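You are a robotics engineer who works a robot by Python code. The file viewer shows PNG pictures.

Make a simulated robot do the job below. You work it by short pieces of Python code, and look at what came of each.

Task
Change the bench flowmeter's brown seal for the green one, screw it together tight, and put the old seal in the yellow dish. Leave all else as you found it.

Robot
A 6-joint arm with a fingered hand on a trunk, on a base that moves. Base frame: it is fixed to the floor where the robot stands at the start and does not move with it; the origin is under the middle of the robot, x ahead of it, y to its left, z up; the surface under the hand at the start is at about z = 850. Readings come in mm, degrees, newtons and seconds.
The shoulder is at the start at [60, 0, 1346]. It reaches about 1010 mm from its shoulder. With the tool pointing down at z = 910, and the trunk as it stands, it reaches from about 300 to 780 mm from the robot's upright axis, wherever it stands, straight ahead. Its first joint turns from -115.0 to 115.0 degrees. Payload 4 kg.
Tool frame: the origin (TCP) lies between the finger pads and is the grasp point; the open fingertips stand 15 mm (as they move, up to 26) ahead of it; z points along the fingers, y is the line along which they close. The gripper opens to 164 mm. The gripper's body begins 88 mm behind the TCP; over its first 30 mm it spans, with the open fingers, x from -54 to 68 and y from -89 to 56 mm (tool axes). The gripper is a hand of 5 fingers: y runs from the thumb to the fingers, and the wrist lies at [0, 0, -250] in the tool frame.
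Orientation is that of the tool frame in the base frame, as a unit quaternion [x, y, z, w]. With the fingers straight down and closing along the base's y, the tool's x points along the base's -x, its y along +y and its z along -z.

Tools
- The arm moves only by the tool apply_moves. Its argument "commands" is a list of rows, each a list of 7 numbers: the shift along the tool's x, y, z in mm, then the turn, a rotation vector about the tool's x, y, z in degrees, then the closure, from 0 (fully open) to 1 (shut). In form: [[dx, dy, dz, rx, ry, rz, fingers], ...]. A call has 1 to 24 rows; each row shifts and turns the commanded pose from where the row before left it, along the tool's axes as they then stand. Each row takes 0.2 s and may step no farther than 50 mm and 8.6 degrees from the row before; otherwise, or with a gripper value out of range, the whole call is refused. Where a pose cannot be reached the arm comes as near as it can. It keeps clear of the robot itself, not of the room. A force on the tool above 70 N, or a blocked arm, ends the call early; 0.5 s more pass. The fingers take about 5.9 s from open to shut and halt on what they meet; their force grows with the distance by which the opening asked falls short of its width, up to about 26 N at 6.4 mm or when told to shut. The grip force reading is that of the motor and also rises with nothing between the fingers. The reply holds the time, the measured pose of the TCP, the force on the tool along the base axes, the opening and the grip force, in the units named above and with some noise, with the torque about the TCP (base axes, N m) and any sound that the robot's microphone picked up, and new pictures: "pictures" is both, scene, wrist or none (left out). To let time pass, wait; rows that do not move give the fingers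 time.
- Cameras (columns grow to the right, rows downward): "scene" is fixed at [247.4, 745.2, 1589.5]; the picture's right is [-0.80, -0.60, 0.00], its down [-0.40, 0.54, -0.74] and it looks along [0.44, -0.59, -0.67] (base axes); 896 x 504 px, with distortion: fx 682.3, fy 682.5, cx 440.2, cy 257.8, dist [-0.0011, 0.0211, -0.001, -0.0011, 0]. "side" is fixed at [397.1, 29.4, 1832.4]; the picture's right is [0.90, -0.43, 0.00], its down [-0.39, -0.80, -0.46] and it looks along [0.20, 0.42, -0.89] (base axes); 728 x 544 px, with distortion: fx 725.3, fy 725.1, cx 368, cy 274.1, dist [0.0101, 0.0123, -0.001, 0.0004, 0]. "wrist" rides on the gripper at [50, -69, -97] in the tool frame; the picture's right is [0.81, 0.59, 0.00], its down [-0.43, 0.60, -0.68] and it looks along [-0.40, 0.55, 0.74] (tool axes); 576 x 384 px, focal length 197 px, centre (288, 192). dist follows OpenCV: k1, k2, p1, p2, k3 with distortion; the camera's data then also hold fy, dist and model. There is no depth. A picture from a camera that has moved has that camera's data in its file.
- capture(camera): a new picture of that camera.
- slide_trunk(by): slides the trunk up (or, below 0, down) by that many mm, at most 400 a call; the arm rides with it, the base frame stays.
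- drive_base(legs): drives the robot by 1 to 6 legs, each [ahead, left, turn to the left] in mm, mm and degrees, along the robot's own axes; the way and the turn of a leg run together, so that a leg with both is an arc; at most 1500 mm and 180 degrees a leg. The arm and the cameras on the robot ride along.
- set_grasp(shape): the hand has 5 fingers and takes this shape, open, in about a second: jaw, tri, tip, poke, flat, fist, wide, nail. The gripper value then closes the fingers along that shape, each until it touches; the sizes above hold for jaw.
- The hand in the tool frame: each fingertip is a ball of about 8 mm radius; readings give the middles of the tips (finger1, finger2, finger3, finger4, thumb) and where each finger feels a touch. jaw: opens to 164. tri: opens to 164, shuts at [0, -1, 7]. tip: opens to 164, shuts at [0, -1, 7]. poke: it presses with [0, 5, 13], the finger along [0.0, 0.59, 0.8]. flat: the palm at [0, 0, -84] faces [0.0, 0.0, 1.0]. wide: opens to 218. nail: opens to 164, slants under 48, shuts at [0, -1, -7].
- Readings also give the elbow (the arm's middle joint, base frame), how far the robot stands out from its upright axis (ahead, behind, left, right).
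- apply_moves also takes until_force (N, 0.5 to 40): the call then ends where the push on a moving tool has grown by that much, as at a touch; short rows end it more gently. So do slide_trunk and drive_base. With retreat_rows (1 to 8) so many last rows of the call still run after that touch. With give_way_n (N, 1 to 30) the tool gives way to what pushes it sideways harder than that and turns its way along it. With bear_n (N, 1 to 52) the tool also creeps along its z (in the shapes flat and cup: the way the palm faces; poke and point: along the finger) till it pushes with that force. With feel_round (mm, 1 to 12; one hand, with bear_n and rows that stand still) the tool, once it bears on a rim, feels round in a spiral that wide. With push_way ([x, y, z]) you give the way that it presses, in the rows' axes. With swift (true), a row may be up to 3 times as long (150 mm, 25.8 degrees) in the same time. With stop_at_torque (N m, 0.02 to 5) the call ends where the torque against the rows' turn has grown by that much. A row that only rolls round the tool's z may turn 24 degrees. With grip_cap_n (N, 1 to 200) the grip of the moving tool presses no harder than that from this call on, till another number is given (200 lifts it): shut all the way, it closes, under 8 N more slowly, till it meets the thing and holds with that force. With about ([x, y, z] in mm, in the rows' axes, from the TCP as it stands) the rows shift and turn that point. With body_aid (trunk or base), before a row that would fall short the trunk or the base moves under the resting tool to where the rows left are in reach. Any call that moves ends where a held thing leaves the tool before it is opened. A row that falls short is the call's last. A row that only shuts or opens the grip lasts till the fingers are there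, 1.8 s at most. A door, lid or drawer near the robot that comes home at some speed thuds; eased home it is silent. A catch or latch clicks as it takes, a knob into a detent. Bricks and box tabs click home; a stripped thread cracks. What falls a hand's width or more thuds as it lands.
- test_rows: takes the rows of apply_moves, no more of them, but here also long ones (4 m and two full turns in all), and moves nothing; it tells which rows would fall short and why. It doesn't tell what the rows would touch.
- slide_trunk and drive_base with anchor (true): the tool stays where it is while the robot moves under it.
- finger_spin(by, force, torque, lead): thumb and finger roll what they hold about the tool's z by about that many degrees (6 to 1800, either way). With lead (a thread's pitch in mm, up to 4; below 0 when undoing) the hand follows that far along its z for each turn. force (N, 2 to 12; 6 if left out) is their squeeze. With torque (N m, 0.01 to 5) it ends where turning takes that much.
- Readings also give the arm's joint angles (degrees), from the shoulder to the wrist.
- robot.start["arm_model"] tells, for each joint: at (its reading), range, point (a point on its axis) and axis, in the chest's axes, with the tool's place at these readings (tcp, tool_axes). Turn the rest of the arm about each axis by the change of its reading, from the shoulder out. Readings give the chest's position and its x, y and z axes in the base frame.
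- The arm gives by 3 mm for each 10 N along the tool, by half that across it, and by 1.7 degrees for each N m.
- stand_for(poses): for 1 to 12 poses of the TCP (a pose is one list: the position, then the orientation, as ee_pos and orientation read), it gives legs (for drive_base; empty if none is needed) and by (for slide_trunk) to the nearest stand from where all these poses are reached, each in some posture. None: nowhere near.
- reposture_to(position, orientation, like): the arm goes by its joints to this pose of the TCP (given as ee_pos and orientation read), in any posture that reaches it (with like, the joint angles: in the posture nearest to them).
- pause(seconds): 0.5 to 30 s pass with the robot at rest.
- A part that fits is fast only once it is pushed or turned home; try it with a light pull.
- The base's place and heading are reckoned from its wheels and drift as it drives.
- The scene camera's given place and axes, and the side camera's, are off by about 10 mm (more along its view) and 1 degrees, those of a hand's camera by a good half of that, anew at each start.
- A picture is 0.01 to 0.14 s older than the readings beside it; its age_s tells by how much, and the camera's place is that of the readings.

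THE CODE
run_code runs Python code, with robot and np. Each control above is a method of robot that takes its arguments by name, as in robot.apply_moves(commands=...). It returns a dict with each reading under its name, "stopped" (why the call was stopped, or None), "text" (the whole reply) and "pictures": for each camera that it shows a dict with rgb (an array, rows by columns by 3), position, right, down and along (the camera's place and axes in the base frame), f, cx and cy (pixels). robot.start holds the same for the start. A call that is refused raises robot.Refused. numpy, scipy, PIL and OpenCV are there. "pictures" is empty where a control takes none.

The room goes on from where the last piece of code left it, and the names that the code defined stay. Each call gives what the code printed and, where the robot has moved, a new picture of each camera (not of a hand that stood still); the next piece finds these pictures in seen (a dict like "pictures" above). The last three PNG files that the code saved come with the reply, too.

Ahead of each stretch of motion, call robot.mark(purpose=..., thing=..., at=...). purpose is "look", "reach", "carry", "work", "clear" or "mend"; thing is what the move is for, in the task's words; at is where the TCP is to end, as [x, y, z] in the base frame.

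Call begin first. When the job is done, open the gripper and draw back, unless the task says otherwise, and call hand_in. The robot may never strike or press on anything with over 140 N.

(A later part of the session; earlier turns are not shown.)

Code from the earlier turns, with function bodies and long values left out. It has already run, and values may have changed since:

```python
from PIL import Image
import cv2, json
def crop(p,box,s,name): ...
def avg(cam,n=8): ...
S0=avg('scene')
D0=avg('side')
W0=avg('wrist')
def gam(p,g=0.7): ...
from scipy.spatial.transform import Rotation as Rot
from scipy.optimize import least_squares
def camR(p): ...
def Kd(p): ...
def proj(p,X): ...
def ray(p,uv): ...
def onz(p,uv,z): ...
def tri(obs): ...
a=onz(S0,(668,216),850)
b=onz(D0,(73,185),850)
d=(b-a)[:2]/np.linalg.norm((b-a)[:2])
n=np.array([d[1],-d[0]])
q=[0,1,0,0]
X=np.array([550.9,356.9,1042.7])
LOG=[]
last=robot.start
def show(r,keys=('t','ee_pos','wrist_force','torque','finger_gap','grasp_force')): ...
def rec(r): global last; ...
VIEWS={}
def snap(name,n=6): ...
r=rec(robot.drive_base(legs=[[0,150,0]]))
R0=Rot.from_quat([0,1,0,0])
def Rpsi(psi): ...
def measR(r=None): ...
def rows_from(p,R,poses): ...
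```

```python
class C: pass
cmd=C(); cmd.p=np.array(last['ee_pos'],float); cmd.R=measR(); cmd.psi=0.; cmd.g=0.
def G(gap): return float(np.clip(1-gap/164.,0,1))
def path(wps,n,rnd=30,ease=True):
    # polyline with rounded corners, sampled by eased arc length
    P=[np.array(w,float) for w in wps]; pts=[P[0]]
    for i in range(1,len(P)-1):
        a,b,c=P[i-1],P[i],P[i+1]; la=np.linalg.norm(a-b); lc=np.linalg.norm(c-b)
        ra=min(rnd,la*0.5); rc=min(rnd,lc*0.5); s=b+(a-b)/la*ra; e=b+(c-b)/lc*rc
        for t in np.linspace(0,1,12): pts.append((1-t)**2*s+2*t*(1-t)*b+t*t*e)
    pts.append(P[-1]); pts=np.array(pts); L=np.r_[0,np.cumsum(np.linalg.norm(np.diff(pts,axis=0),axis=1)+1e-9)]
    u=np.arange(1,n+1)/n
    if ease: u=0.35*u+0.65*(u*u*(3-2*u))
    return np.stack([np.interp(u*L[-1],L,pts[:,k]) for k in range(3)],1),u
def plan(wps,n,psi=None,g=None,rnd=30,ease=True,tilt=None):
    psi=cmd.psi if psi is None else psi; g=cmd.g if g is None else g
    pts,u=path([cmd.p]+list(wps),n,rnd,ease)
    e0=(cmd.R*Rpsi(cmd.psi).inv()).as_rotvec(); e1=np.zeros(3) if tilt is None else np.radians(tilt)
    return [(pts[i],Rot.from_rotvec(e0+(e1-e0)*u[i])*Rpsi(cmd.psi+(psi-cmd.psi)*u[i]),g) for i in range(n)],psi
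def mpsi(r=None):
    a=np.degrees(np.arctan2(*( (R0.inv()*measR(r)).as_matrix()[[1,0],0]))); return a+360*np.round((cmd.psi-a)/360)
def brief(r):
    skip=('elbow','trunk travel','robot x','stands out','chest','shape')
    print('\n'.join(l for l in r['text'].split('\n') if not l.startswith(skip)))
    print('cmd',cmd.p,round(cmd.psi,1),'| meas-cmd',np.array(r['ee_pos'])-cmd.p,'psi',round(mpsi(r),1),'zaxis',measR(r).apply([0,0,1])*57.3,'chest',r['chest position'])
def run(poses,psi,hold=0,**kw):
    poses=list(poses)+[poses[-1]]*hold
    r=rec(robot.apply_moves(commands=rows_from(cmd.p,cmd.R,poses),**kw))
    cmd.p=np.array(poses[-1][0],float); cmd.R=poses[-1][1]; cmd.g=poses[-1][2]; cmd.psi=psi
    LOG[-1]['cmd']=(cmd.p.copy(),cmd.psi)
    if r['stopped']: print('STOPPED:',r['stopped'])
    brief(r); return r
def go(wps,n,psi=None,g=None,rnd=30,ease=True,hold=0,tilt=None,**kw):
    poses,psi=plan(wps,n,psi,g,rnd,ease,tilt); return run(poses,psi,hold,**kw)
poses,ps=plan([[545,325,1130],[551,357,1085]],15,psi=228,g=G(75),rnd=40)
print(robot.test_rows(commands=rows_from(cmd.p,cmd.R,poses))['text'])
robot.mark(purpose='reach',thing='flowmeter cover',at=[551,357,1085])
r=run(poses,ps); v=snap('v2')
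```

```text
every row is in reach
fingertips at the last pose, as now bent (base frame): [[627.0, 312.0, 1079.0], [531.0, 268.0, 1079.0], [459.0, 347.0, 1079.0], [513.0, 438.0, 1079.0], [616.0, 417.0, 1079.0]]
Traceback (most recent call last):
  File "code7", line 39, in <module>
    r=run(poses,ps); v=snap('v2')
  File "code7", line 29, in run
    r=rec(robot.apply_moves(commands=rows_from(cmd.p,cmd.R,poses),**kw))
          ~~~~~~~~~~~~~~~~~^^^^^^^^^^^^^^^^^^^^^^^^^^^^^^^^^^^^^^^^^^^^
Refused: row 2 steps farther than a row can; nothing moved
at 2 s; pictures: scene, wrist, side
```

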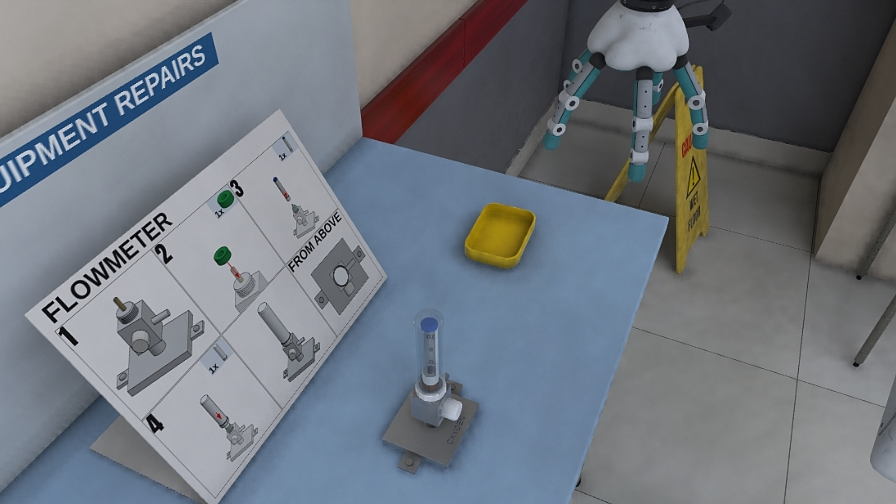

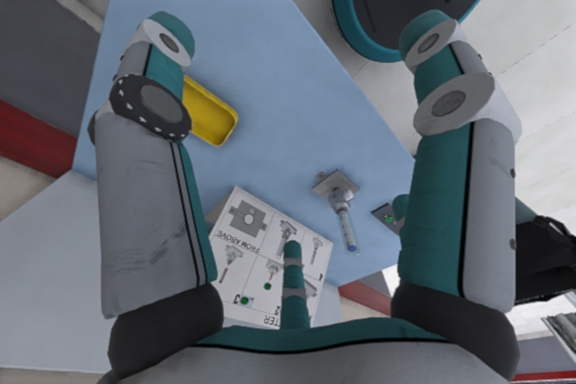

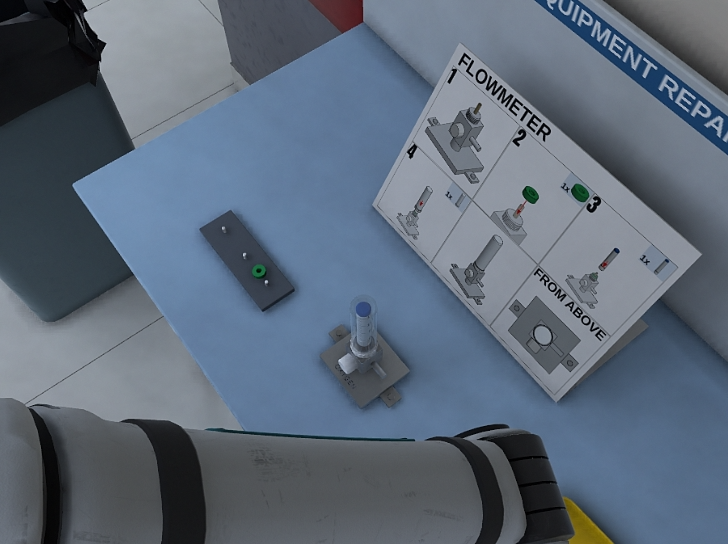

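```python
robot.mark(purpose='reach',thing='flowmeter cover',at=[551,357,1085])
r=go([[532,250,1140]],14,psi=114,g=G(120),ease=False); v=snap('v2')
r=go([[546,330,1122],[551,357,1085]],14,psi=228,g=G(70),rnd=40,ease=False); v=snap('v3')
crop(VIEWS['v2']['wrist'],(0,0,576,384),2,'a.png');crop(VIEWS['v3']['wrist'],(0,0,576,384),2,'b.png')
```

```text
t: 5.9
ee_pos: [531.2, 250.0, 1141.8]
orientation: [0.839, 0.545, -0.001, 0.0]
wrist_force: [-0.8, 0.5, -0.3]
torque: [-0.01, -0.03, -0.02]
finger_gap: 118.9
grasp_force: 0.1
fingertips: [[65.0, -20.5, 6.6], [39.8, 55.0, 7.2], [-40.3, 55.3, 6.6], [-64.8, -20.3, 5.8], [-0.2, -68.2, 7.3]]
joint angles: [-10.6, 22.5, 0.0, 113.7, 0.1, 43.9, 35.0]
joints allow a turn about the tool's z of: [130.0, -200.0]
cmd [ 532.  250. 1140.] 114 | meas-cmd [-0.8  0.   1.8] psi 114.0 zaxis [ -0.1   -0.06 -57.3 ] chest [1.8, 157.3, 1345.8]
t: 9.1
ee_pos: [549.1, 356.7, 1084.9]
orientation: [0.914, -0.405, 0.0, 0.002]
wrist_force: [0.2, -0.5, -0.1]
torque: [0.01, 0.0, 0.04]
finger_gap: 69.3
grasp_force: 0.1
fingertips: [[39.8, -12.3, 6.9], [25.2, 35.0, 7.1], [-26.9, 35.4, 6.3], [-40.1, -12.4, 7.0], [-0.3, -42.5, 7.5]]
joint angles: [-21.8, 34.2, 0.0, 104.7, -0.2, 41.1, 160.2]
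joints allow a turn about the tool's z of: [10.0, -330.0]
cmd [ 551.  357. 1085.] 228 | meas-cmd [-1.9 -0.3 -0.1] psi 227.8 zaxis [ -0.09  -0.21 -57.3 ] chest [2.2, 158.2, 1346.1]
at 9 s; pictures: scene, wrist, side, a.png, b.png
```

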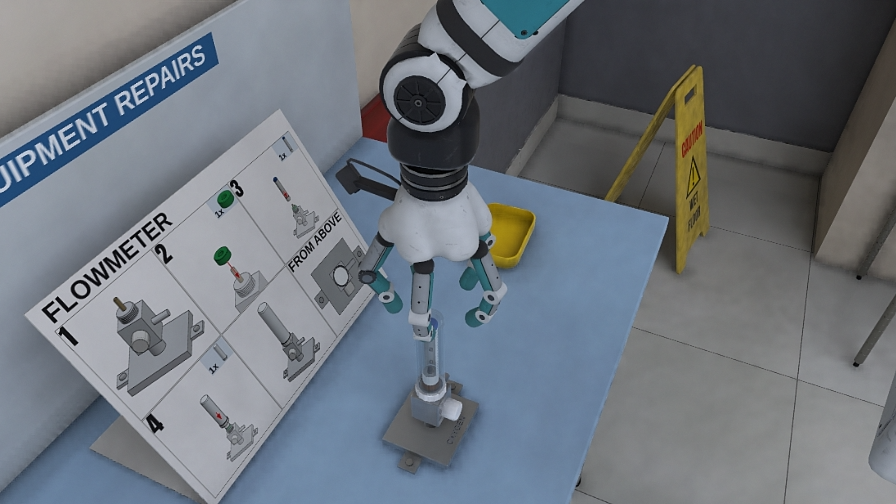

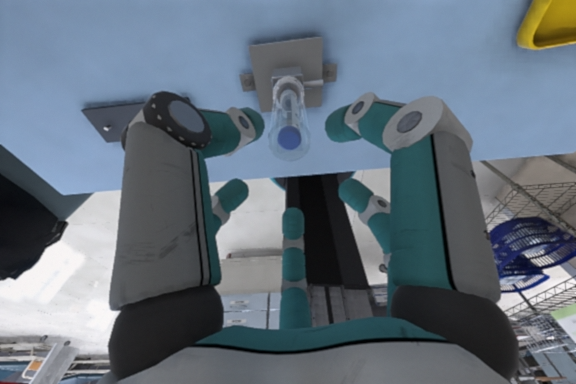

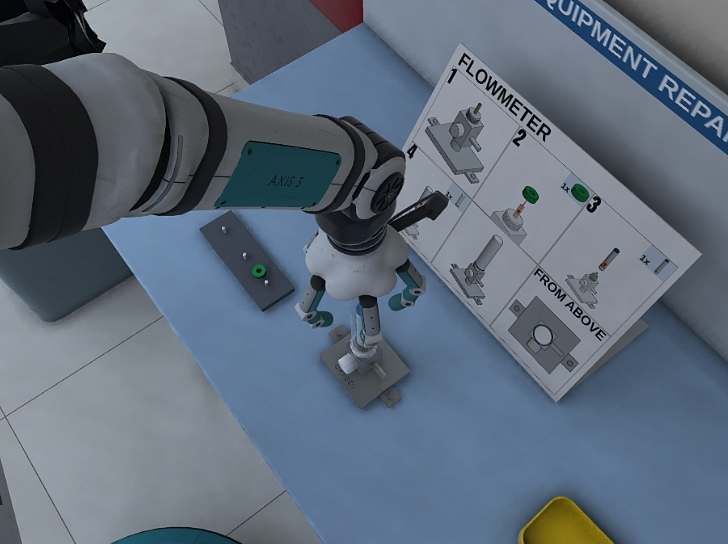

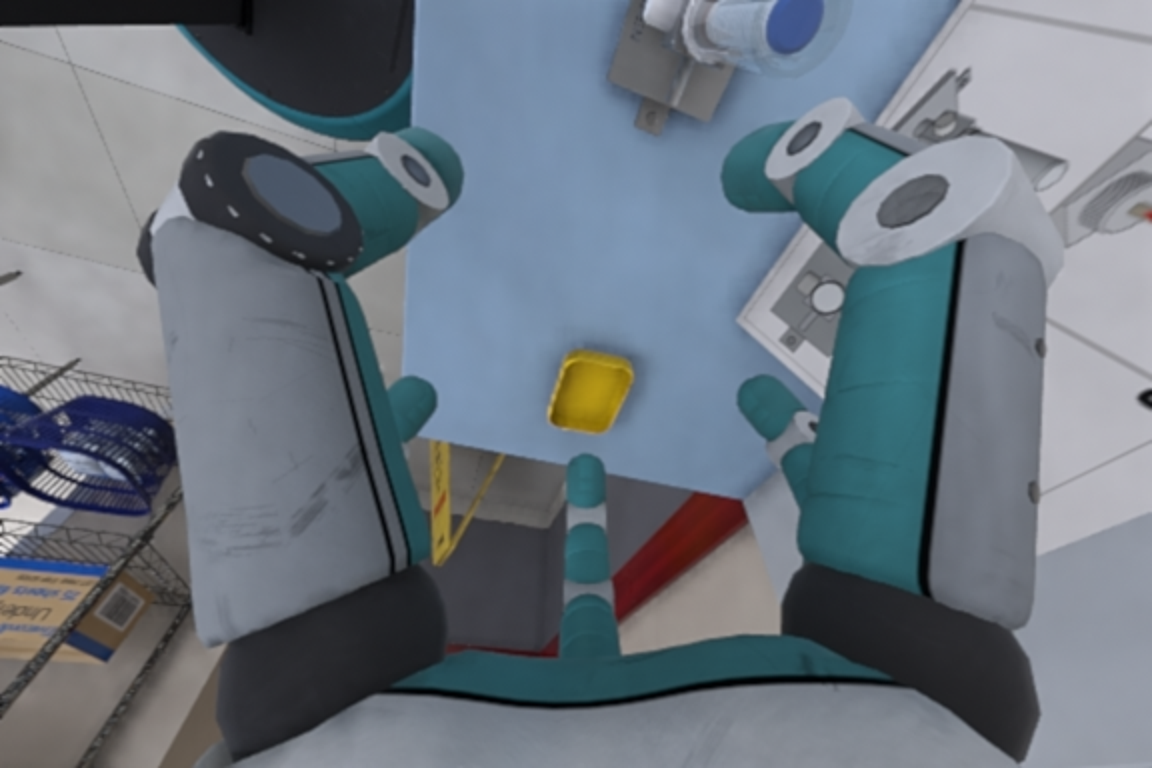

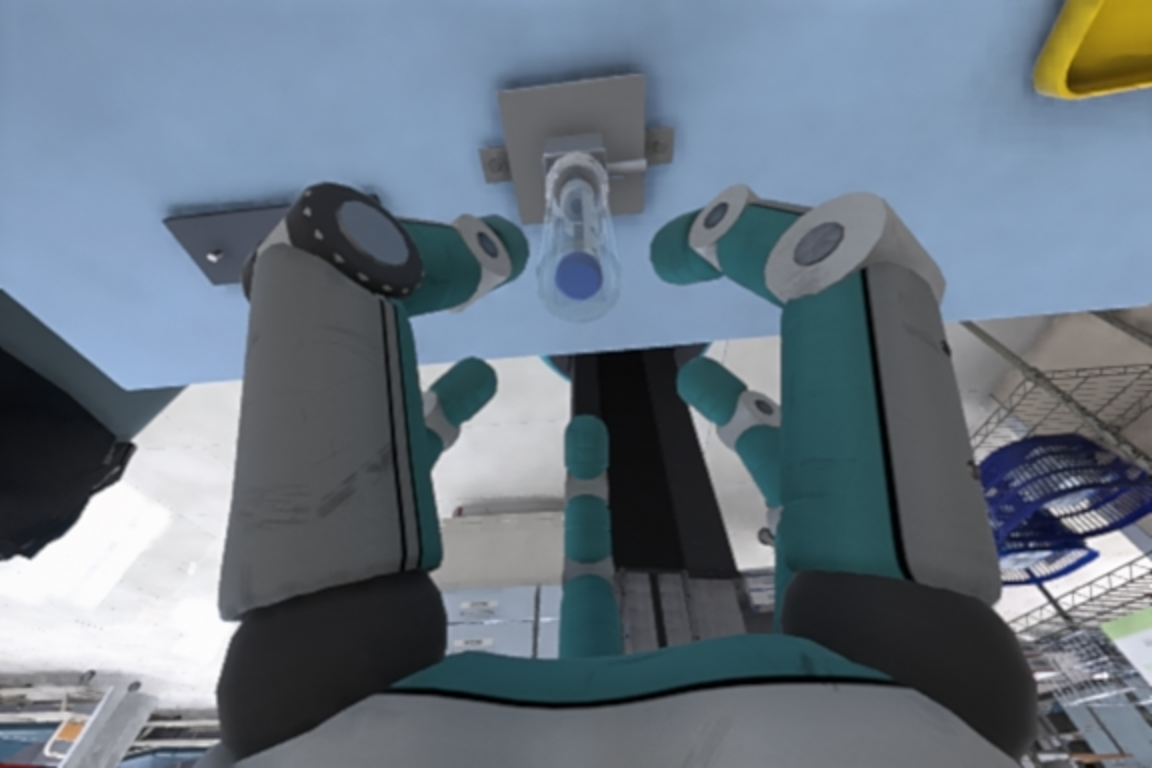

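```python
from PIL import ImageDraw
PTS=dict(A=[518.4,299.6,860],B=[498.7,393.3,860],C=onz(S0,(382.5,439),860),D=onz(D0,(409.5,371),860),cap=[550.9,356.9,1042.7],
 k1=onz(D0,(373,205),852),k2=onz(D0,(557,401),852),k3=[821,625,1117],k4=[905,223,1120],t1=onz(S0,(668,216),850),t2=onz(D0,(73,185),850),t3=onz(S0,(363,137),850),
 r1=onz(D0,(230.7,210),858),r2=onz(D0,(199.3,229.2),858),r3=onz(D0,(262.3,310),858),r4=onz(D0,(294.5,288.5),858),p1=onz(D0,(223.4,228),870),g=onz(D0,(258.9,270.7),866),
 s1=onz(D0,(339,333.5),856),s2=onz(D0,(391,396.5),856))
def tiles(items,name,h=10,s=12,cols=6):
    W=2*h*s; rows=(len(items)+cols-1)//cols; out=Image.new('RGB',(cols*(W+4),rows*(W+18)),'white'); dr=ImageDraw.Draw(out)
    for i,(lab,p,uv) in enumerate(items):
        x0=int(round(uv[0]))-h;y0=int(round(uv[1]))-h
        a=np.array(Image.fromarray(p['rgb']).crop((x0,y0,x0+2*h,y0+2*h))).astype(float); lo,hi=a.min(),a.max(); a=((a-lo)/(hi-lo+1)*255).astype(np.uint8)
        im=Image.fromarray(a).resize((W,W),Image.BICUBIC); d=ImageDraw.Draw(im); cx=(uv[0]-x0)*s; cy=(uv[1]-y0)*s
        for k in range(-8,9,2):
            for (x,y) in ((cx+k*s,cy),(cx,cy+k*s)): d.ellipse((x-1,y-1,x+1,y+1),fill='yellow')
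        d.ellipse((cx-2,cy-2,cx+2,cy+2),fill='red')
        X=(i%cols)*(W+4);Y=(i//cols)*(W+18); out.paste(im,(X,Y+16)); dr.text((X+2,Y+2),f'{lab} ({uv[0]:.1f},{uv[1]:.1f}) @({X+cx:.0f},{Y+16+cy:.0f})',fill='black')
        TL[(name,lab)]=(x0-X/s,y0-(Y+16)/s,s)
    out.save(name)
TL={}
def vis(p,names): 
    o=[]
    for n in names:
        uv=proj(p,PTS[n]);H,W=p['rgb'].shape[:2]
        if 3<uv[0]<W-3 and 3<uv[1]<H-3 and np.dot(np.array(PTS[n])-p['position'],p['along'])>0: o.append((n,uv))
    return o
tiles([('S:'+n,S0,uv) for n,uv in vis(S0,['A','B','C','cap','k2','k3','k4','t1','t3','s1','s2'])]+[('D:'+n,D0,uv) for n,uv in vis(D0,[k for k in PTS if k!='C'])],'a.png')
it=[]
for vn,ns in dict(v1=['A','B','D','cap','k1','k2','r4','g','s2','t3'],v2=['A','D','s2','k2','t3'],v3=['B','C','D','A','s1','s2','r1','r2','p1','t2']).items():
    p=VIEWS[vn]['wrist']; it+=[(vn+':'+n,p,uv) for n,uv in vis(p,ns)]
tiles(it,'b.png')
for vn in VIEWS:
    r=VIEWS[vn]['r'];p=VIEWS[vn]['wrist'];R=measR(r); print(vn,R.inv().apply(p['position']-np.array(r['ee_pos'])),R.inv().apply(p['along'])*100,R.inv().apply(p['right'])*100)
```

```text
v0 [ 48.76 -70.09 -98.36] [-39.5   55.13  73.5 ] [81.1  58.5  -0.29]
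v1 [ 48.72 -70.3  -97.46] [-39.56  54.89  73.63] [81.   58.65 -0.19]
v2 [ 49.99 -67.95 -97.41] [-39.82  54.59  73.72] [80.83 58.87  0.06]
v3 [ 51.36 -70.25 -98.87] [-39.87  54.7   73.62] [80.8  58.91 -0.02]
at 9 s; pictures: a.png, b.png
```

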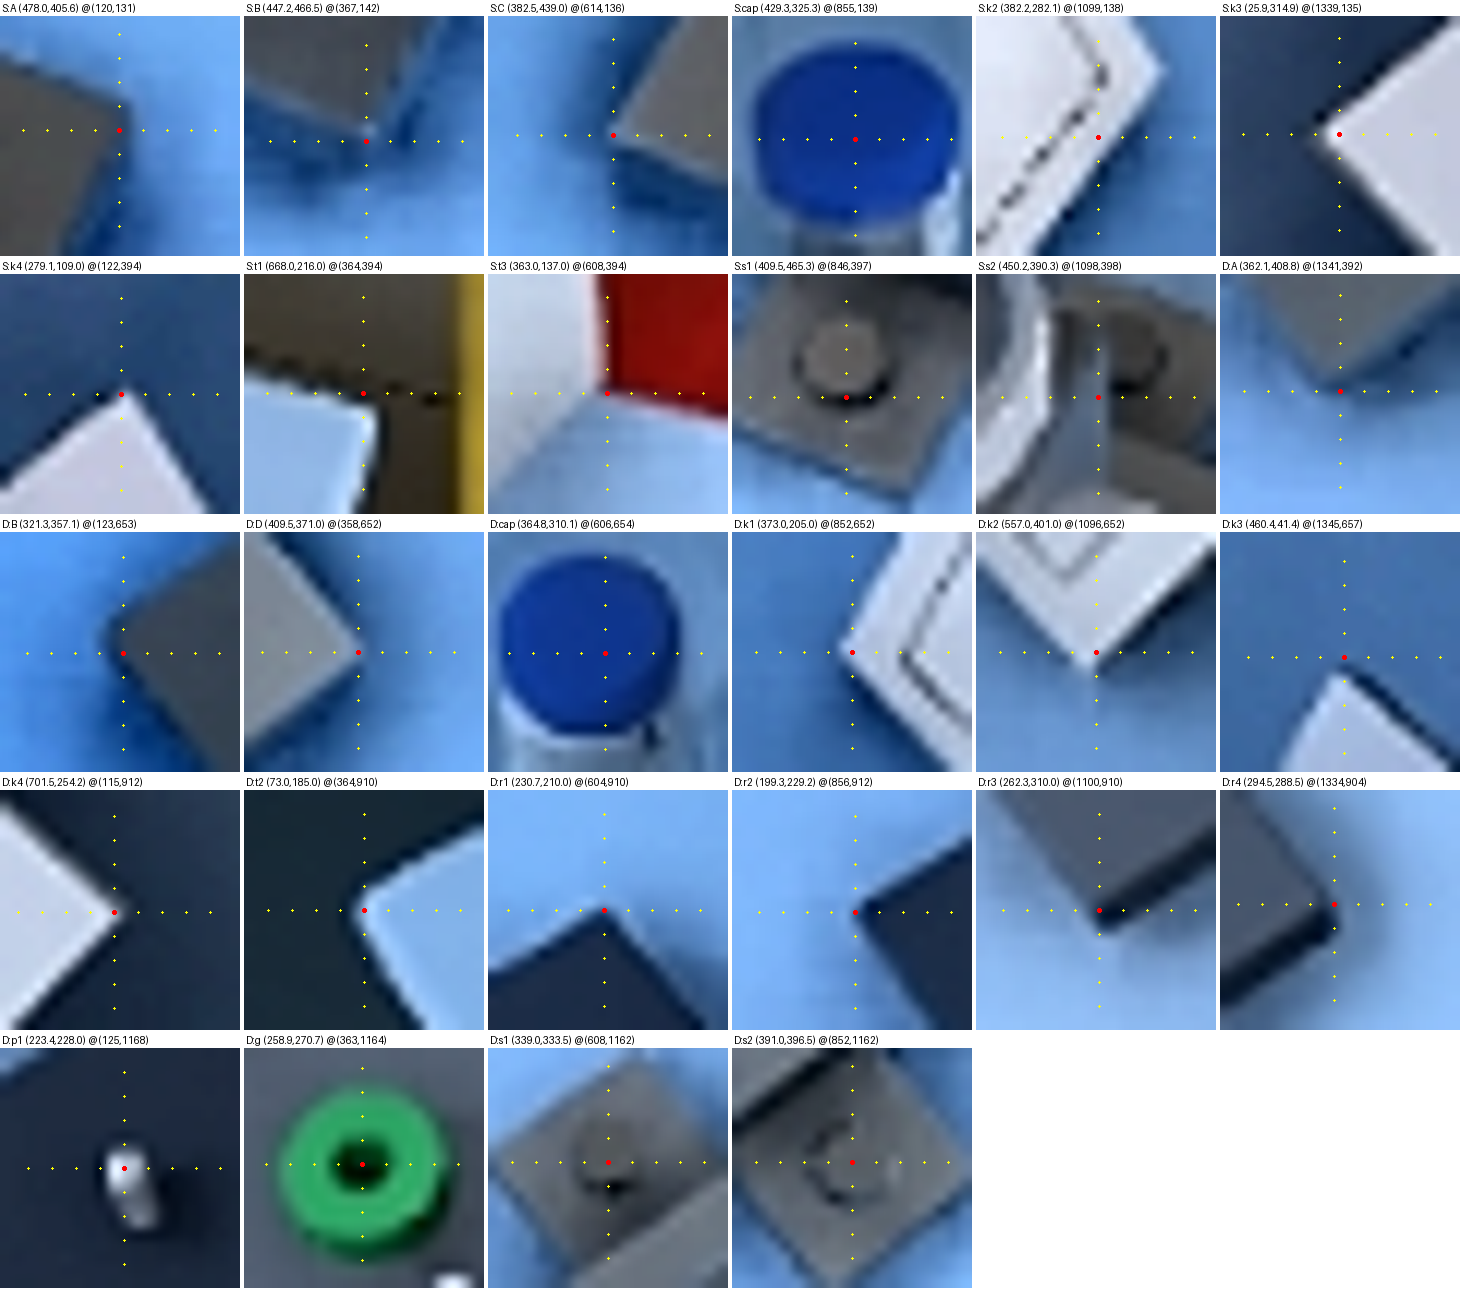

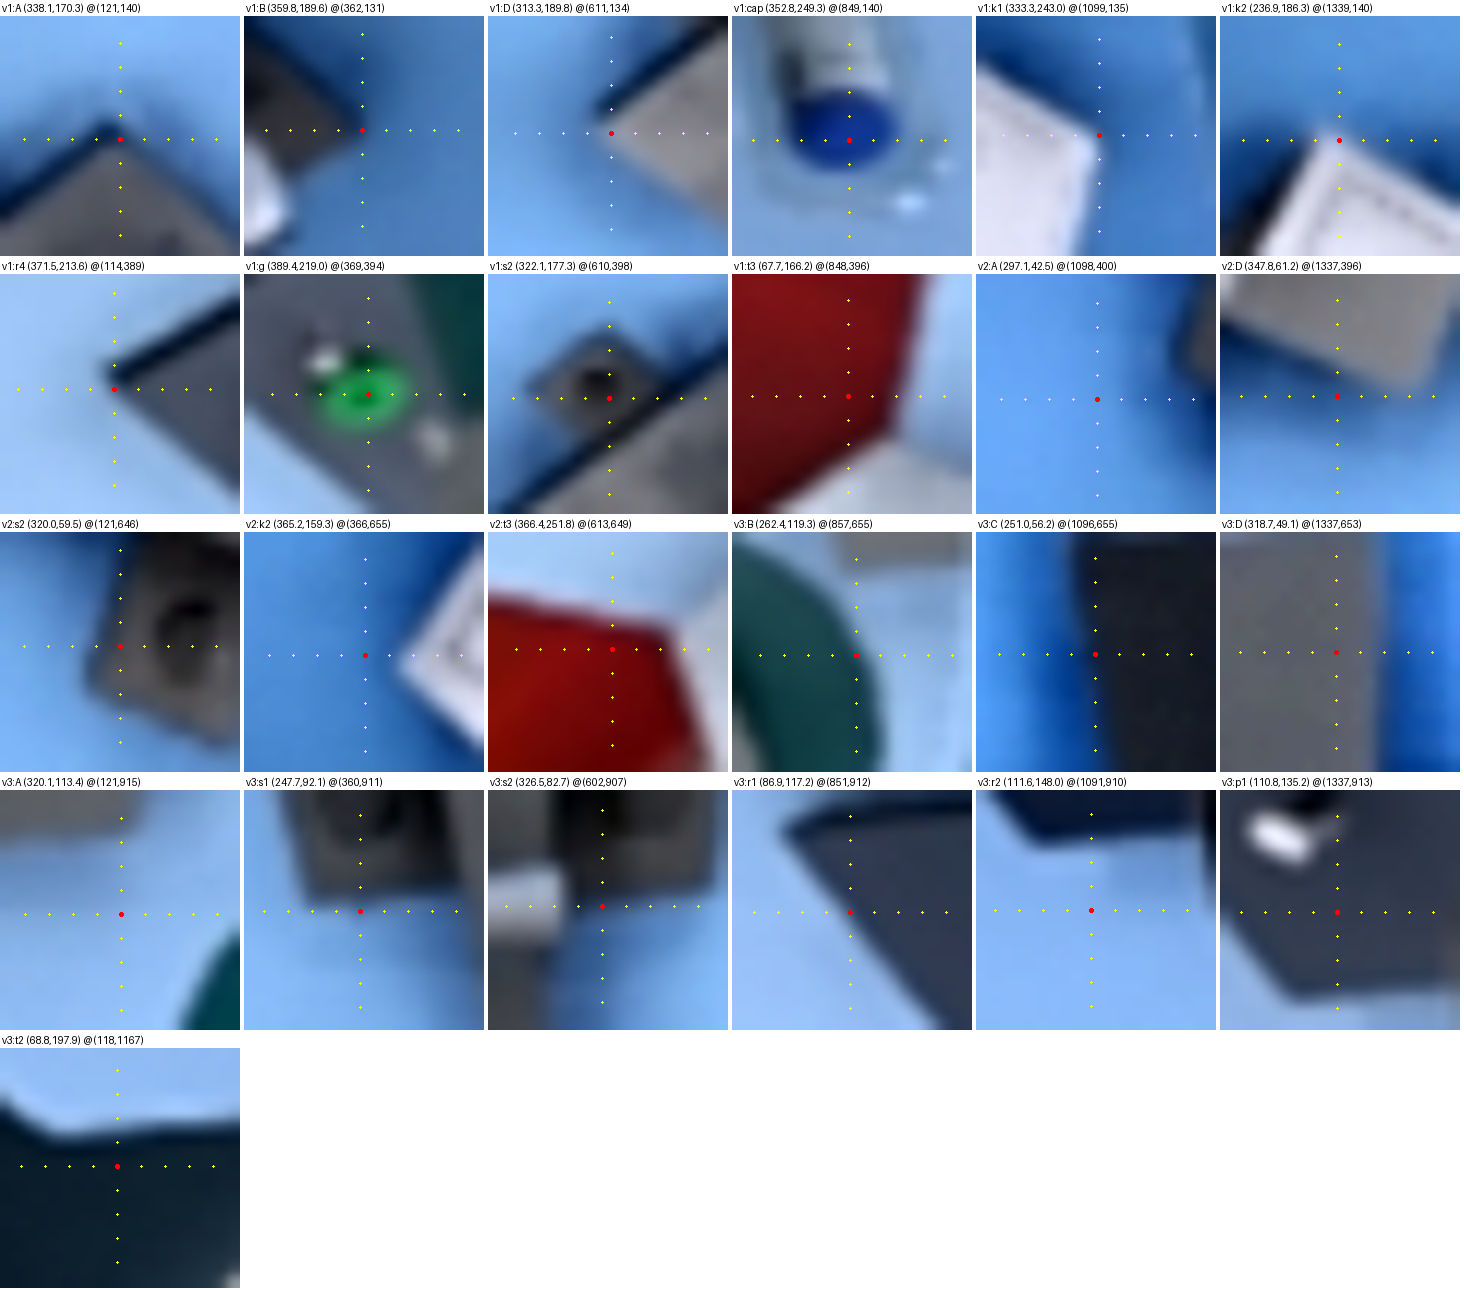

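```python
OBS={}
def pick(name,d):
    for lab,(X,Y) in d.items():
        x0,y0,s=TL[(name,lab)]; OBS[tuple(lab.split(':'))]=np.array([x0+X/s,y0+Y/s])
pick('a.png',{'S:A':(133,104),'S:B':(372,137),'S:C':(612,136),'S:k2':(1166,69),'S:k3':(1320,135),'S:k4':(126,387),'S:t1':(379,409),'S:t3':(607,394),'S:s1':(843,352),
'D:A':(1328,380),'D:B':(102,630),'D:D':(362,652),'D:k1':(838,654),'D:k2':(1088,672),'D:k3':(1336,669),'D:k4':(126,910),'D:t2':(356,900),'D:r1':(605,906),'D:r2':(856,909),'D:r3':(1098,912),'D:r4':(1334,895),'D:p1':(124,1164),'D:g':(361,1164),'D:s1':(606,1152),'D:s2':(850,1162)})
pick('b.png',{'v1:A':(111,140),'v1:B':(362,133),'v1:D':(597,130),'v1:k1':(1101,139),'v1:k2':(1321,130),'v1:r4':(112,391),'v1:g':(364,398),'v1:s2':(602,390),'v1:t3':(888,436),
'v2:D':(1424,397),'v2:k2':(395,668),'v2:t3':(670,626),'v3:A':(138,832),'v3:B':(836,571),'v3:r1':(783,835),'v3:r2':(1032,850),'v3:p1':(1268,832),'v3:t2':(52,1136)})
OBS['v3','C']=np.array([498/2,92/2]);OBS['v3','D']=np.array([644/2,73.5/2]);OBS['v2','A']=np.array([609/2,80/2])
def blob(p,uv,h,fn,frac=0.5):
    x0=int(uv[0])-h;y0=max(0,int(uv[1])-h); a=fn(p['f32'][y0:y0+2*h,x0:x0+2*h]); s=8
    b=cv2.resize(a,None,fx=s,fy=s,interpolation=cv2.INTER_CUBIC); bg=np.median(np.r_[a[0],a[-1],a[:,0],a[:,-1]]); pk=np.percentile(a,97)
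    m=(b>bg+frac*(pk-bg)).astype(np.uint8); cs,_=cv2.findContours(m,cv2.RETR_EXTERNAL,cv2.CHAIN_APPROX_NONE); c=max(cs,key=cv2.contourArea); M=cv2.moments(c); e=cv2.fitEllipse(c)
    return np.array([x0+(M['m10']/M['m00']+.5)/s,y0+(M['m01']/M['m00']+.5)/s]),np.array(e[1])/s
blue=lambda a:(a[...,2]-a[...,1])/(a.sum(-1)+1)
for k,p,uv,h in [('S',S0,(429,325),14),('D',D0,(363,309),14),('v1',VIEWS['v1']['wrist'],(352,248),8),('v3',VIEWS['v3']['wrist'],(289,138),18)]:
    c,e=blob(p,uv,h,blue); OBS[k,'cap']=c; print(k,c,e)
OBS['v2','cap']=np.array([795.5/2,21/2])
ca,sa=np.cos(np.radians(36)),np.sin(np.radians(36)); cz=0.7361; sz=np.sqrt(1-cz*cz)
MR=np.array([[ca,sa,0],[-sa*cz,ca*cz,-sz],[-sa*sz,ca*sz,cz]]); MT=np.array([49.96,-68.77,-97.4])
def toolpose(p):
    R=camR(p).T@MR; return p['position']-R@MT, Rot.from_matrix(R)
for vn in VIEWS: 
    t,R=toolpose(VIEWS[vn]['wrist']); print(vn,t,VIEWS[vn]['r']['ee_pos'],R.apply([0,0,1])*57.3)
def adj(p,x,local=False):
    R=camR(p); q=dict(p); R2=Rot.from_rotvec(np.radians(x[3:6])).as_matrix()@R
    q['position']=p['position']+R.T@x[:3]; q['right'],q['down'],q['along']=R2
    if len(x)>6: q['f']=p['f']*(1+x[6]/100); q['fy']=p.get('fy',p['f'])*(1+x[6]/100)
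    return q
CAL=dict(S=np.zeros(7),D=np.zeros(7),W=np.zeros(7)); SIG={('v2','cap'):1.5}; EXTRA=[]
def BA(verbose=True):
    names=sorted({k[1] for k in OBS}); vs=sorted({k[0] for k in OBS}-{'S','D'})
    def unpack(x):
        c=dict(S=x[:7],D=x[7:14],W=x[14:21]); e={v:x[21+6*i:27+6*i] for i,v in enumerate(vs)}; o=21+6*len(vs)
        return c,e,{n:x[o+3*i:o+3*i+3] for i,n in enumerate(names)}
    def cams(c,e):
        d=dict(S=adj(S0,c['S']),D=adj(D0,c['D']))
        for v in vs: d[v]=adj(adj(VIEWS[v]['wrist'],c['W']),e[v])
        return d
    def f(x):
        c,e,X=unpack(x); cm=cams(c,e); res=[(proj(cm[k[0]],X[k[1]])-uv)/SIG.get(k,0.35) for k,uv in OBS.items()]
        res+=[c['S']/[7,7,12,.8,.8,.8,.3],c['D']/[7,7,12,.8,.8,.8,.3],c['W']/[4,4,6,.5,.5,.5,.5]]+[e[v]/[.4,.4,.4,.06,.06,.06] for v in vs]
        for grp in (['A','B','C','D'],['r1','r2','r3','r4'],['t1','t2','t3'],['k1','k2'],['k3','k4'],['s1','s2'],['p1','p2','p3']):
            z=np.array([X[n][2] for n in grp if n in X]); res.append((z-z.mean())/0.4)
        for fn in EXTRA: res.append(np.ravel(fn(c,cm,X)))
        return np.concatenate(res)
    x0=np.r_[CAL['S'],CAL['D'],CAL['W'],np.zeros(6*len(vs)),np.ravel([PTS[n] for n in names])]
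    s=least_squares(f,x0,loss='soft_l1',f_scale=2); c,e,X=unpack(s.x); CAL.update(c); PTS.update(X)
    sd=np.sqrt(np.diag(np.linalg.pinv(s.jac.T@s.jac))); cs,es,Xs=unpack(sd); cm=cams(c,e)
    global CM; CM=cm
    if verbose:
        print('cost',s.cost,len(s.fun)-len(s.x))
        for k in c: print(k,c[k],'+-',cs[k])
        for v in e: print(v,e[v])
        for n in X: print(n,X[n],Xs[n])
        print({k:np.round(proj(cm[k[0]],X[k[1]])-uv,1) for k,uv in OBS.items() if np.abs(proj(cm[k[0]],X[k[1]])-uv).max()>0.6})
BA()
```

```text
S [429.41 324.91] [14.76 17.17]
D [363.28 309.34] [14.72 14.9 ]
v1 [352.35 248.75] [5.59 8.32]
v3 [289.28 138.52] [22.42 23.3 ]
v0 [ 498.43 -101.95 1162.61] [497.6, -101.1, 1161.5] [ -0.08   0.06 -57.3 ]
v1 [ 499.66   57.14 1162.63] [498.7, 58.5, 1162.6] [ -0.1   -0.07 -57.3 ]
v2 [ 531.74  249.75 1141.67] [531.2, 250.0, 1141.8] [ -0.17  -0.   -57.3 ]
v3 [ 551.13  356.78 1086.37] [549.1, 356.7, 1084.9] [ -0.09  -0.22 -57.3 ]
cost 15.353260298859581 60
S [-2.67  0.03 -4.12  0.21  0.41 -0.17 -0.16] +- [2.93 3.24 5.04 0.1  0.19 0.2  0.3 ]
D [ 5.96  3.34 -9.72 -0.42 -0.06 -0.25 -0.08] +- [2.97 3.2  5.73 0.16 0.19 0.2  0.29]
W [-4.65  0.13  2.45  0.17 -0.03 -0.22  0.04] +- [0.9  2.76 3.12 0.11 0.16 0.16 0.32]
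v1 [-0.   -0.07  0.12 -0.   -0.   -0.01]
v2 [-0.04  0.05 -0.07  0.01 -0.01  0.02]
v3 [-0.    0.02 -0.03 -0.01  0.01 -0.01]
A [525.22 302.77 854.29] [0.56 0.55 4.54]
B [505.   400.03 854.12] [0.84 0.94 4.54]
C [592.29 417.44 853.9 ] [0.85 1.06 4.56]
D [612.12 321.2  854.1 ] [0.63 0.67 4.55]
cap [ 558.17  360.79 1037.12] [0.66 0.71 4.13]
g [477.37 562.72 864.19] [1.45 2.55 5.27]
k1 [688.5  601.5  851.15] [1.72 2.34 4.72]
k2 [775.67 189.34 851.18] [1.4  1.06 4.69]
k3 [ 836.51  633.24 1111.41] [2.22 2.42 4.23]
k4 [ 923.55  220.79 1111.76] [2.2  1.64 4.22]
p1 [456.16 658.51 865.27] [1.83 2.62 4.8 ]
r1 [478.97 690.25 855.72] [1.87 2.77 4.73]
r2 [421.58 678.99 855.68] [1.99 2.7  4.73]
r3 [457.39 502.86 855.69] [1.35 1.73 4.75]
r4 [515.52 516.14 855.67] [1.26 1.82 4.74]
s1 [546.26 421.21 851.5 ] [0.95 1.08 4.59]
s2 [570.3  299.76 851.45] [0.72 0.81 4.61]
t1 [ 482.63 -215.5   846.36] [2.3  3.52 4.82]
t2 [262.26 858.51 846.39] [3.11 3.86 4.81]
t3 [1079.48  -93.69  846.34] [3.45 2.51 4.81]
{('v2', 'cap'): array([ 0.8, -0.2])}
at 9 s; pictures: none, as the robot has not moved
```

```python
def wc(vn): return adj(VIEWS[vn]['wrist'],CAL['W'])
def tipsW(vn):
    t,R=toolpose(VIEWS[vn]['wrist']); return t+R.apply(VIEWS[vn]['r']['fingertips'])
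def overlay(p,cam,box,s,name,pts=(),balls=(),circles=(),g=1.0):
    im=Image.fromarray(gam(p,g)).crop(box); im=im.resize((int(im.width*s),int(im.height*s)),Image.BICUBIC); d=ImageDraw.Draw(im)
    T=lambda uv:((uv[0]-box[0])*s,(uv[1]-box[1])*s)
    for X in pts: x,y=T(proj(cam,X)); d.ellipse((x-2,y-2,x+2,y+2),fill='red')
    for X,r in balls:
        v=X-cam['position'];v=v/np.linalg.norm(v);a=np.cross(v,[1,0,0.1]);a/=np.linalg.norm(a);b=np.cross(v,a);th=np.linspace(0,6.284,40)
        d.line([T(u) for u in proj(cam,X+r*(np.outer(np.cos(th),a)+np.outer(np.sin(th),b)))],fill='yellow')
    for X,r in circles:
        th=np.linspace(0,6.284,36)
        for u in proj(cam,np.array(X)+r*np.stack([np.cos(th),np.sin(th),0*th],1)):
            x,y=T(u); d.ellipse((x-1,y-1,x+1,y+1),fill='red')
    if name: im.save(name)
    return im
v=VIEWS['v3']; B=[(x,8) for x in tipsW('v3')]
overlay(v['wrist'],wc('v3'),(190,80,400,260),5,'a.png',balls=B,pts=[PTS['cap']])
overlay(v['scene'],CM['S'],(350,250,520,360),6,'b.png',balls=B,pts=[PTS['cap']])
overlay(VIEWS['v1']['scene'],CM['S'],(530,80,720,195),6,'c.png',balls=[(x,8) for x in tipsW('v1')])
```

```text
at 9 s; pictures: a.png, b.png, c.png
```

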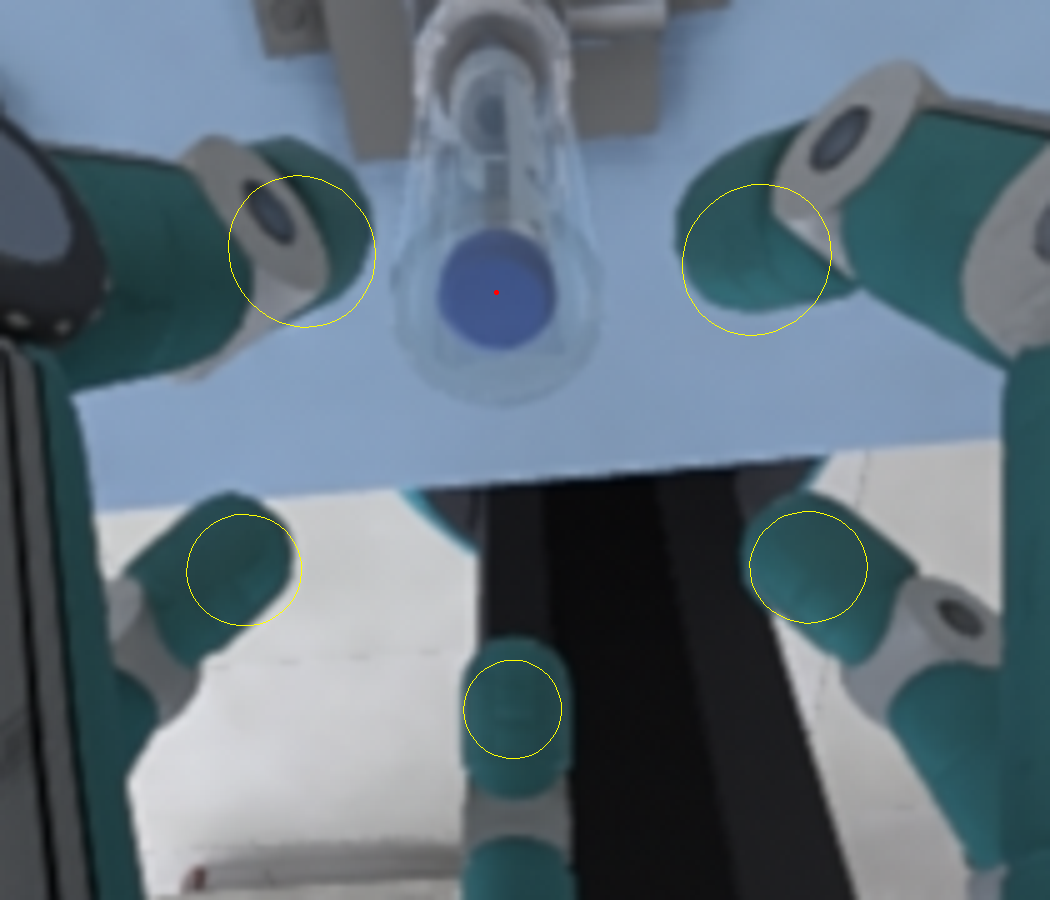

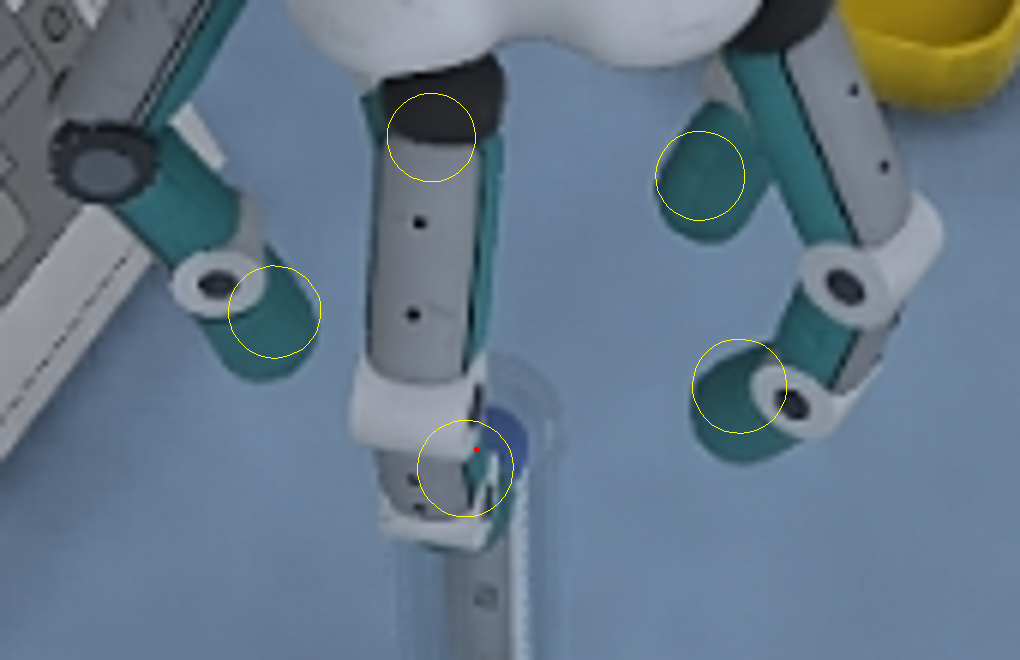

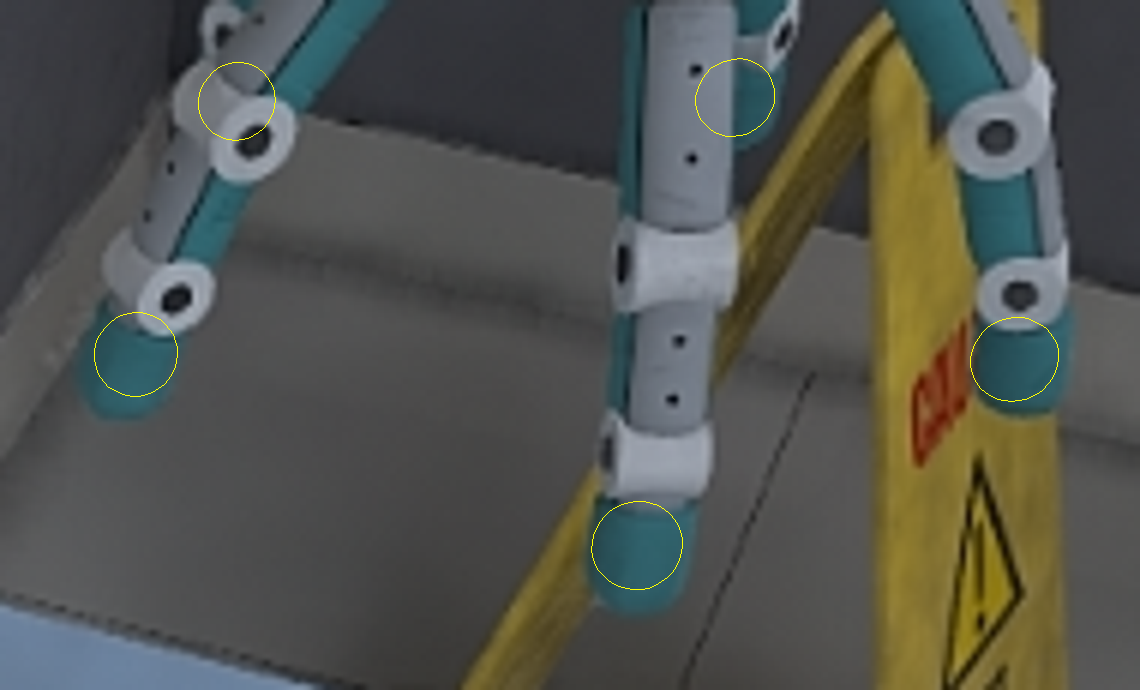

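```python
EXTRA.append(lambda c,cm,X:[(X['t3'][2]-850)/0.7])
BA(False); print(CAL['W'],PTS['cap'],np.mean([PTS[k] for k in 'ABCD'],0))
_brief=brief
def brief(r):
    _brief(r)
    p=robot.capture(camera='wrist')['pictures']['wrist']; t,R=toolpose(p); LOG[-1]['fine']=(t,R); print('fine',t,'fine-cmd',t-cmd.p,'z',R.apply([0,0,1])[:2]*57.3)
AX=np.array([558.4,360.6])
robot.mark(purpose='reach',thing='flowmeter cover',at=[*AX,1020])
r=go([[558.3,360.8,1062],[558.3,360.8,1019]],8,g=G(42),rnd=15); v=snap('v4')
overlay(v['wrist'],wc('v4'),(170,0,410,300),3.5,'a.png',pts=[PTS[k] for k in ['cap','A','B','C','D']],circles=[([*AX,1049],16),([*AX,925],18)])
```

```text
[-4.5   1.89  0.54  0.2  -0.02 -0.22  0.05] [ 558.19  360.66 1039.92] [558.67 360.21 857.27]
t: 11.1
ee_pos: [553.7, 360.5, 1019.4]
orientation: [0.915, -0.404, 0.0, 0.001]
wrist_force: [-0.4, 0.3, 0.2]
torque: [0.0, 0.0, -0.02]
finger_gap: 41.3
grasp_force: 0.1
fingertips: [[28.0, -8.2, 7.8], [17.7, 22.7, 7.2], [-17.1, 24.5, 7.2], [-27.9, -9.1, 6.9], [0.0, -28.6, 6.0]]
joint angles: [-21.9, 42.9, 0.0, 101.9, -0.2, 35.2, 160.1]
joints allow a turn about the tool's z of: [10.0, -330.0]
cmd [ 558.3  360.8 1019. ] 228 | meas-cmd [-4.6 -0.3  0.4] psi 227.6 zaxis [ -0.05  -0.1  -57.3 ] chest [2.2, 158.1, 1346.1]
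fine [ 556.53  360.56 1019.2 ] fine-cmd [-1.77 -0.24  0.2 ] z [-0.12 -0.19]
at 11 s; pictures: scene, wrist, side, a.png
```

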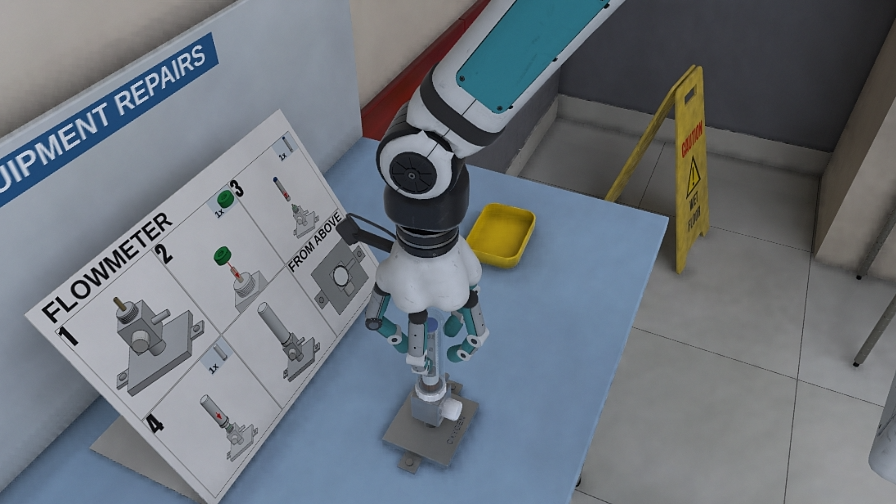

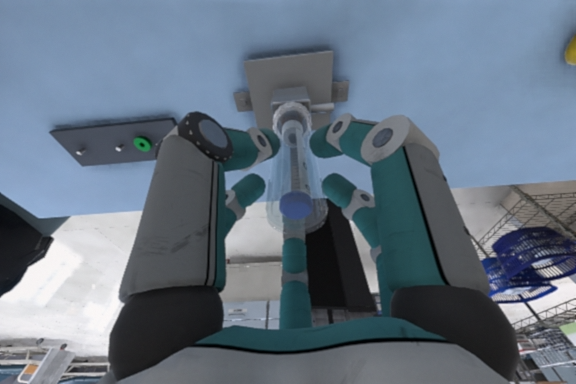

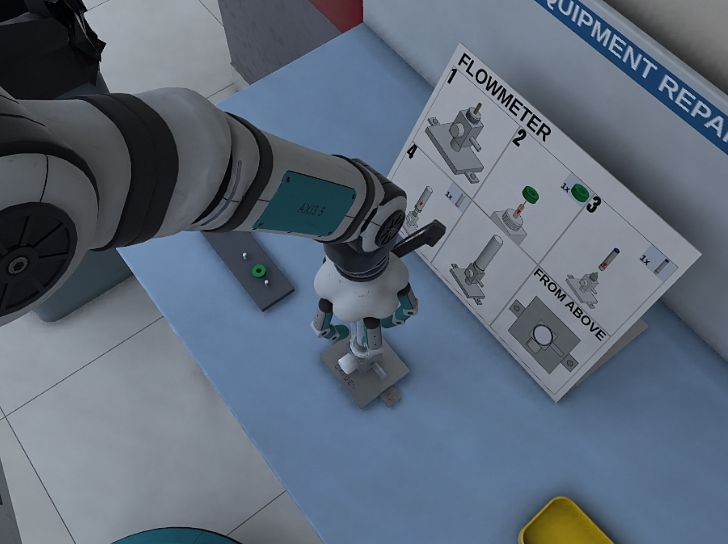

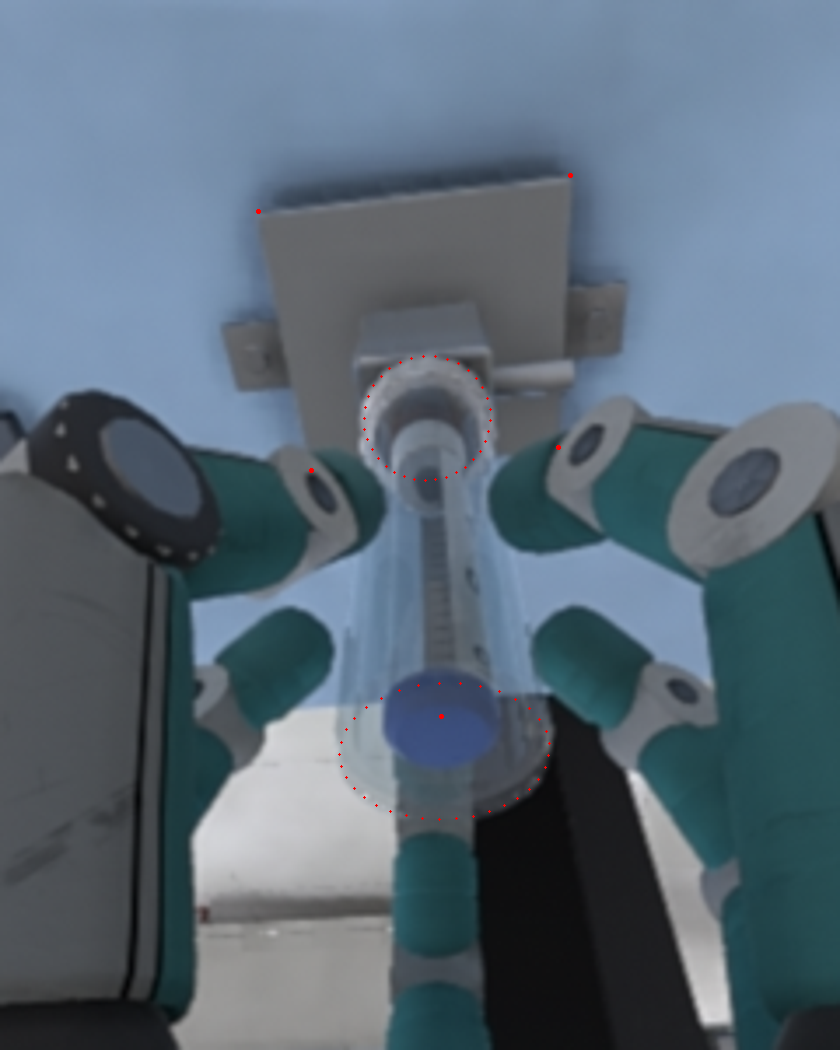

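```python
def fine(): return LOG[-1]['fine']
poses,ps=plan([cmd.p+[1.6,0,0]],2,g=G(38))
poses+=[(poses[-1][0],poses[-1][1],1.0)]*3
r=run(poses,ps)
```

```text
t: 13.4
ee_pos: [557.8, 361.9, 1019.2]
orientation: [0.915, -0.404, 0.001, 0.001]
wrist_force: [1.7, 2.0, 0.1]
mean force: [2.01, 1.99, -0.1]
torque: [0.02, 0.02, -0.02]
finger_gap: 29.5
grasp_force: 26.2
fingertips: [[20.1, -5.7, 6.4], [13.9, 17.7, 5.1], [-14.8, 17.6, 5.4], [-20.8, -5.9, 6.5], [-0.3, -20.0, 5.7]]
touch: [[15.6, -4.6, 6.5], [10.8, 14.4, 4.4], [-10.5, 14.9, 4.6], [-15.0, -5.7, 6.3], [0.3, -14.5, 6.4]]
joint angles: [-21.8, 43.1, 0.0, 101.4, -0.1, 35.4, 160.0]
joints allow a turn about the tool's z of: [10.0, -330.0]
cmd [ 559.9  360.8 1019. ] 228 | meas-cmd [-2.1  1.1  0.2] psi 227.6 zaxis [  0.06  -0.15 -57.3 ] chest [3.9, 158.7, 1345.3]
fine [ 559.31  360.79 1018.52] fine-cmd [-0.59 -0.01 -0.48] z [-0.06 -0.19]
at 13 s; pictures: scene, wrist, side
```

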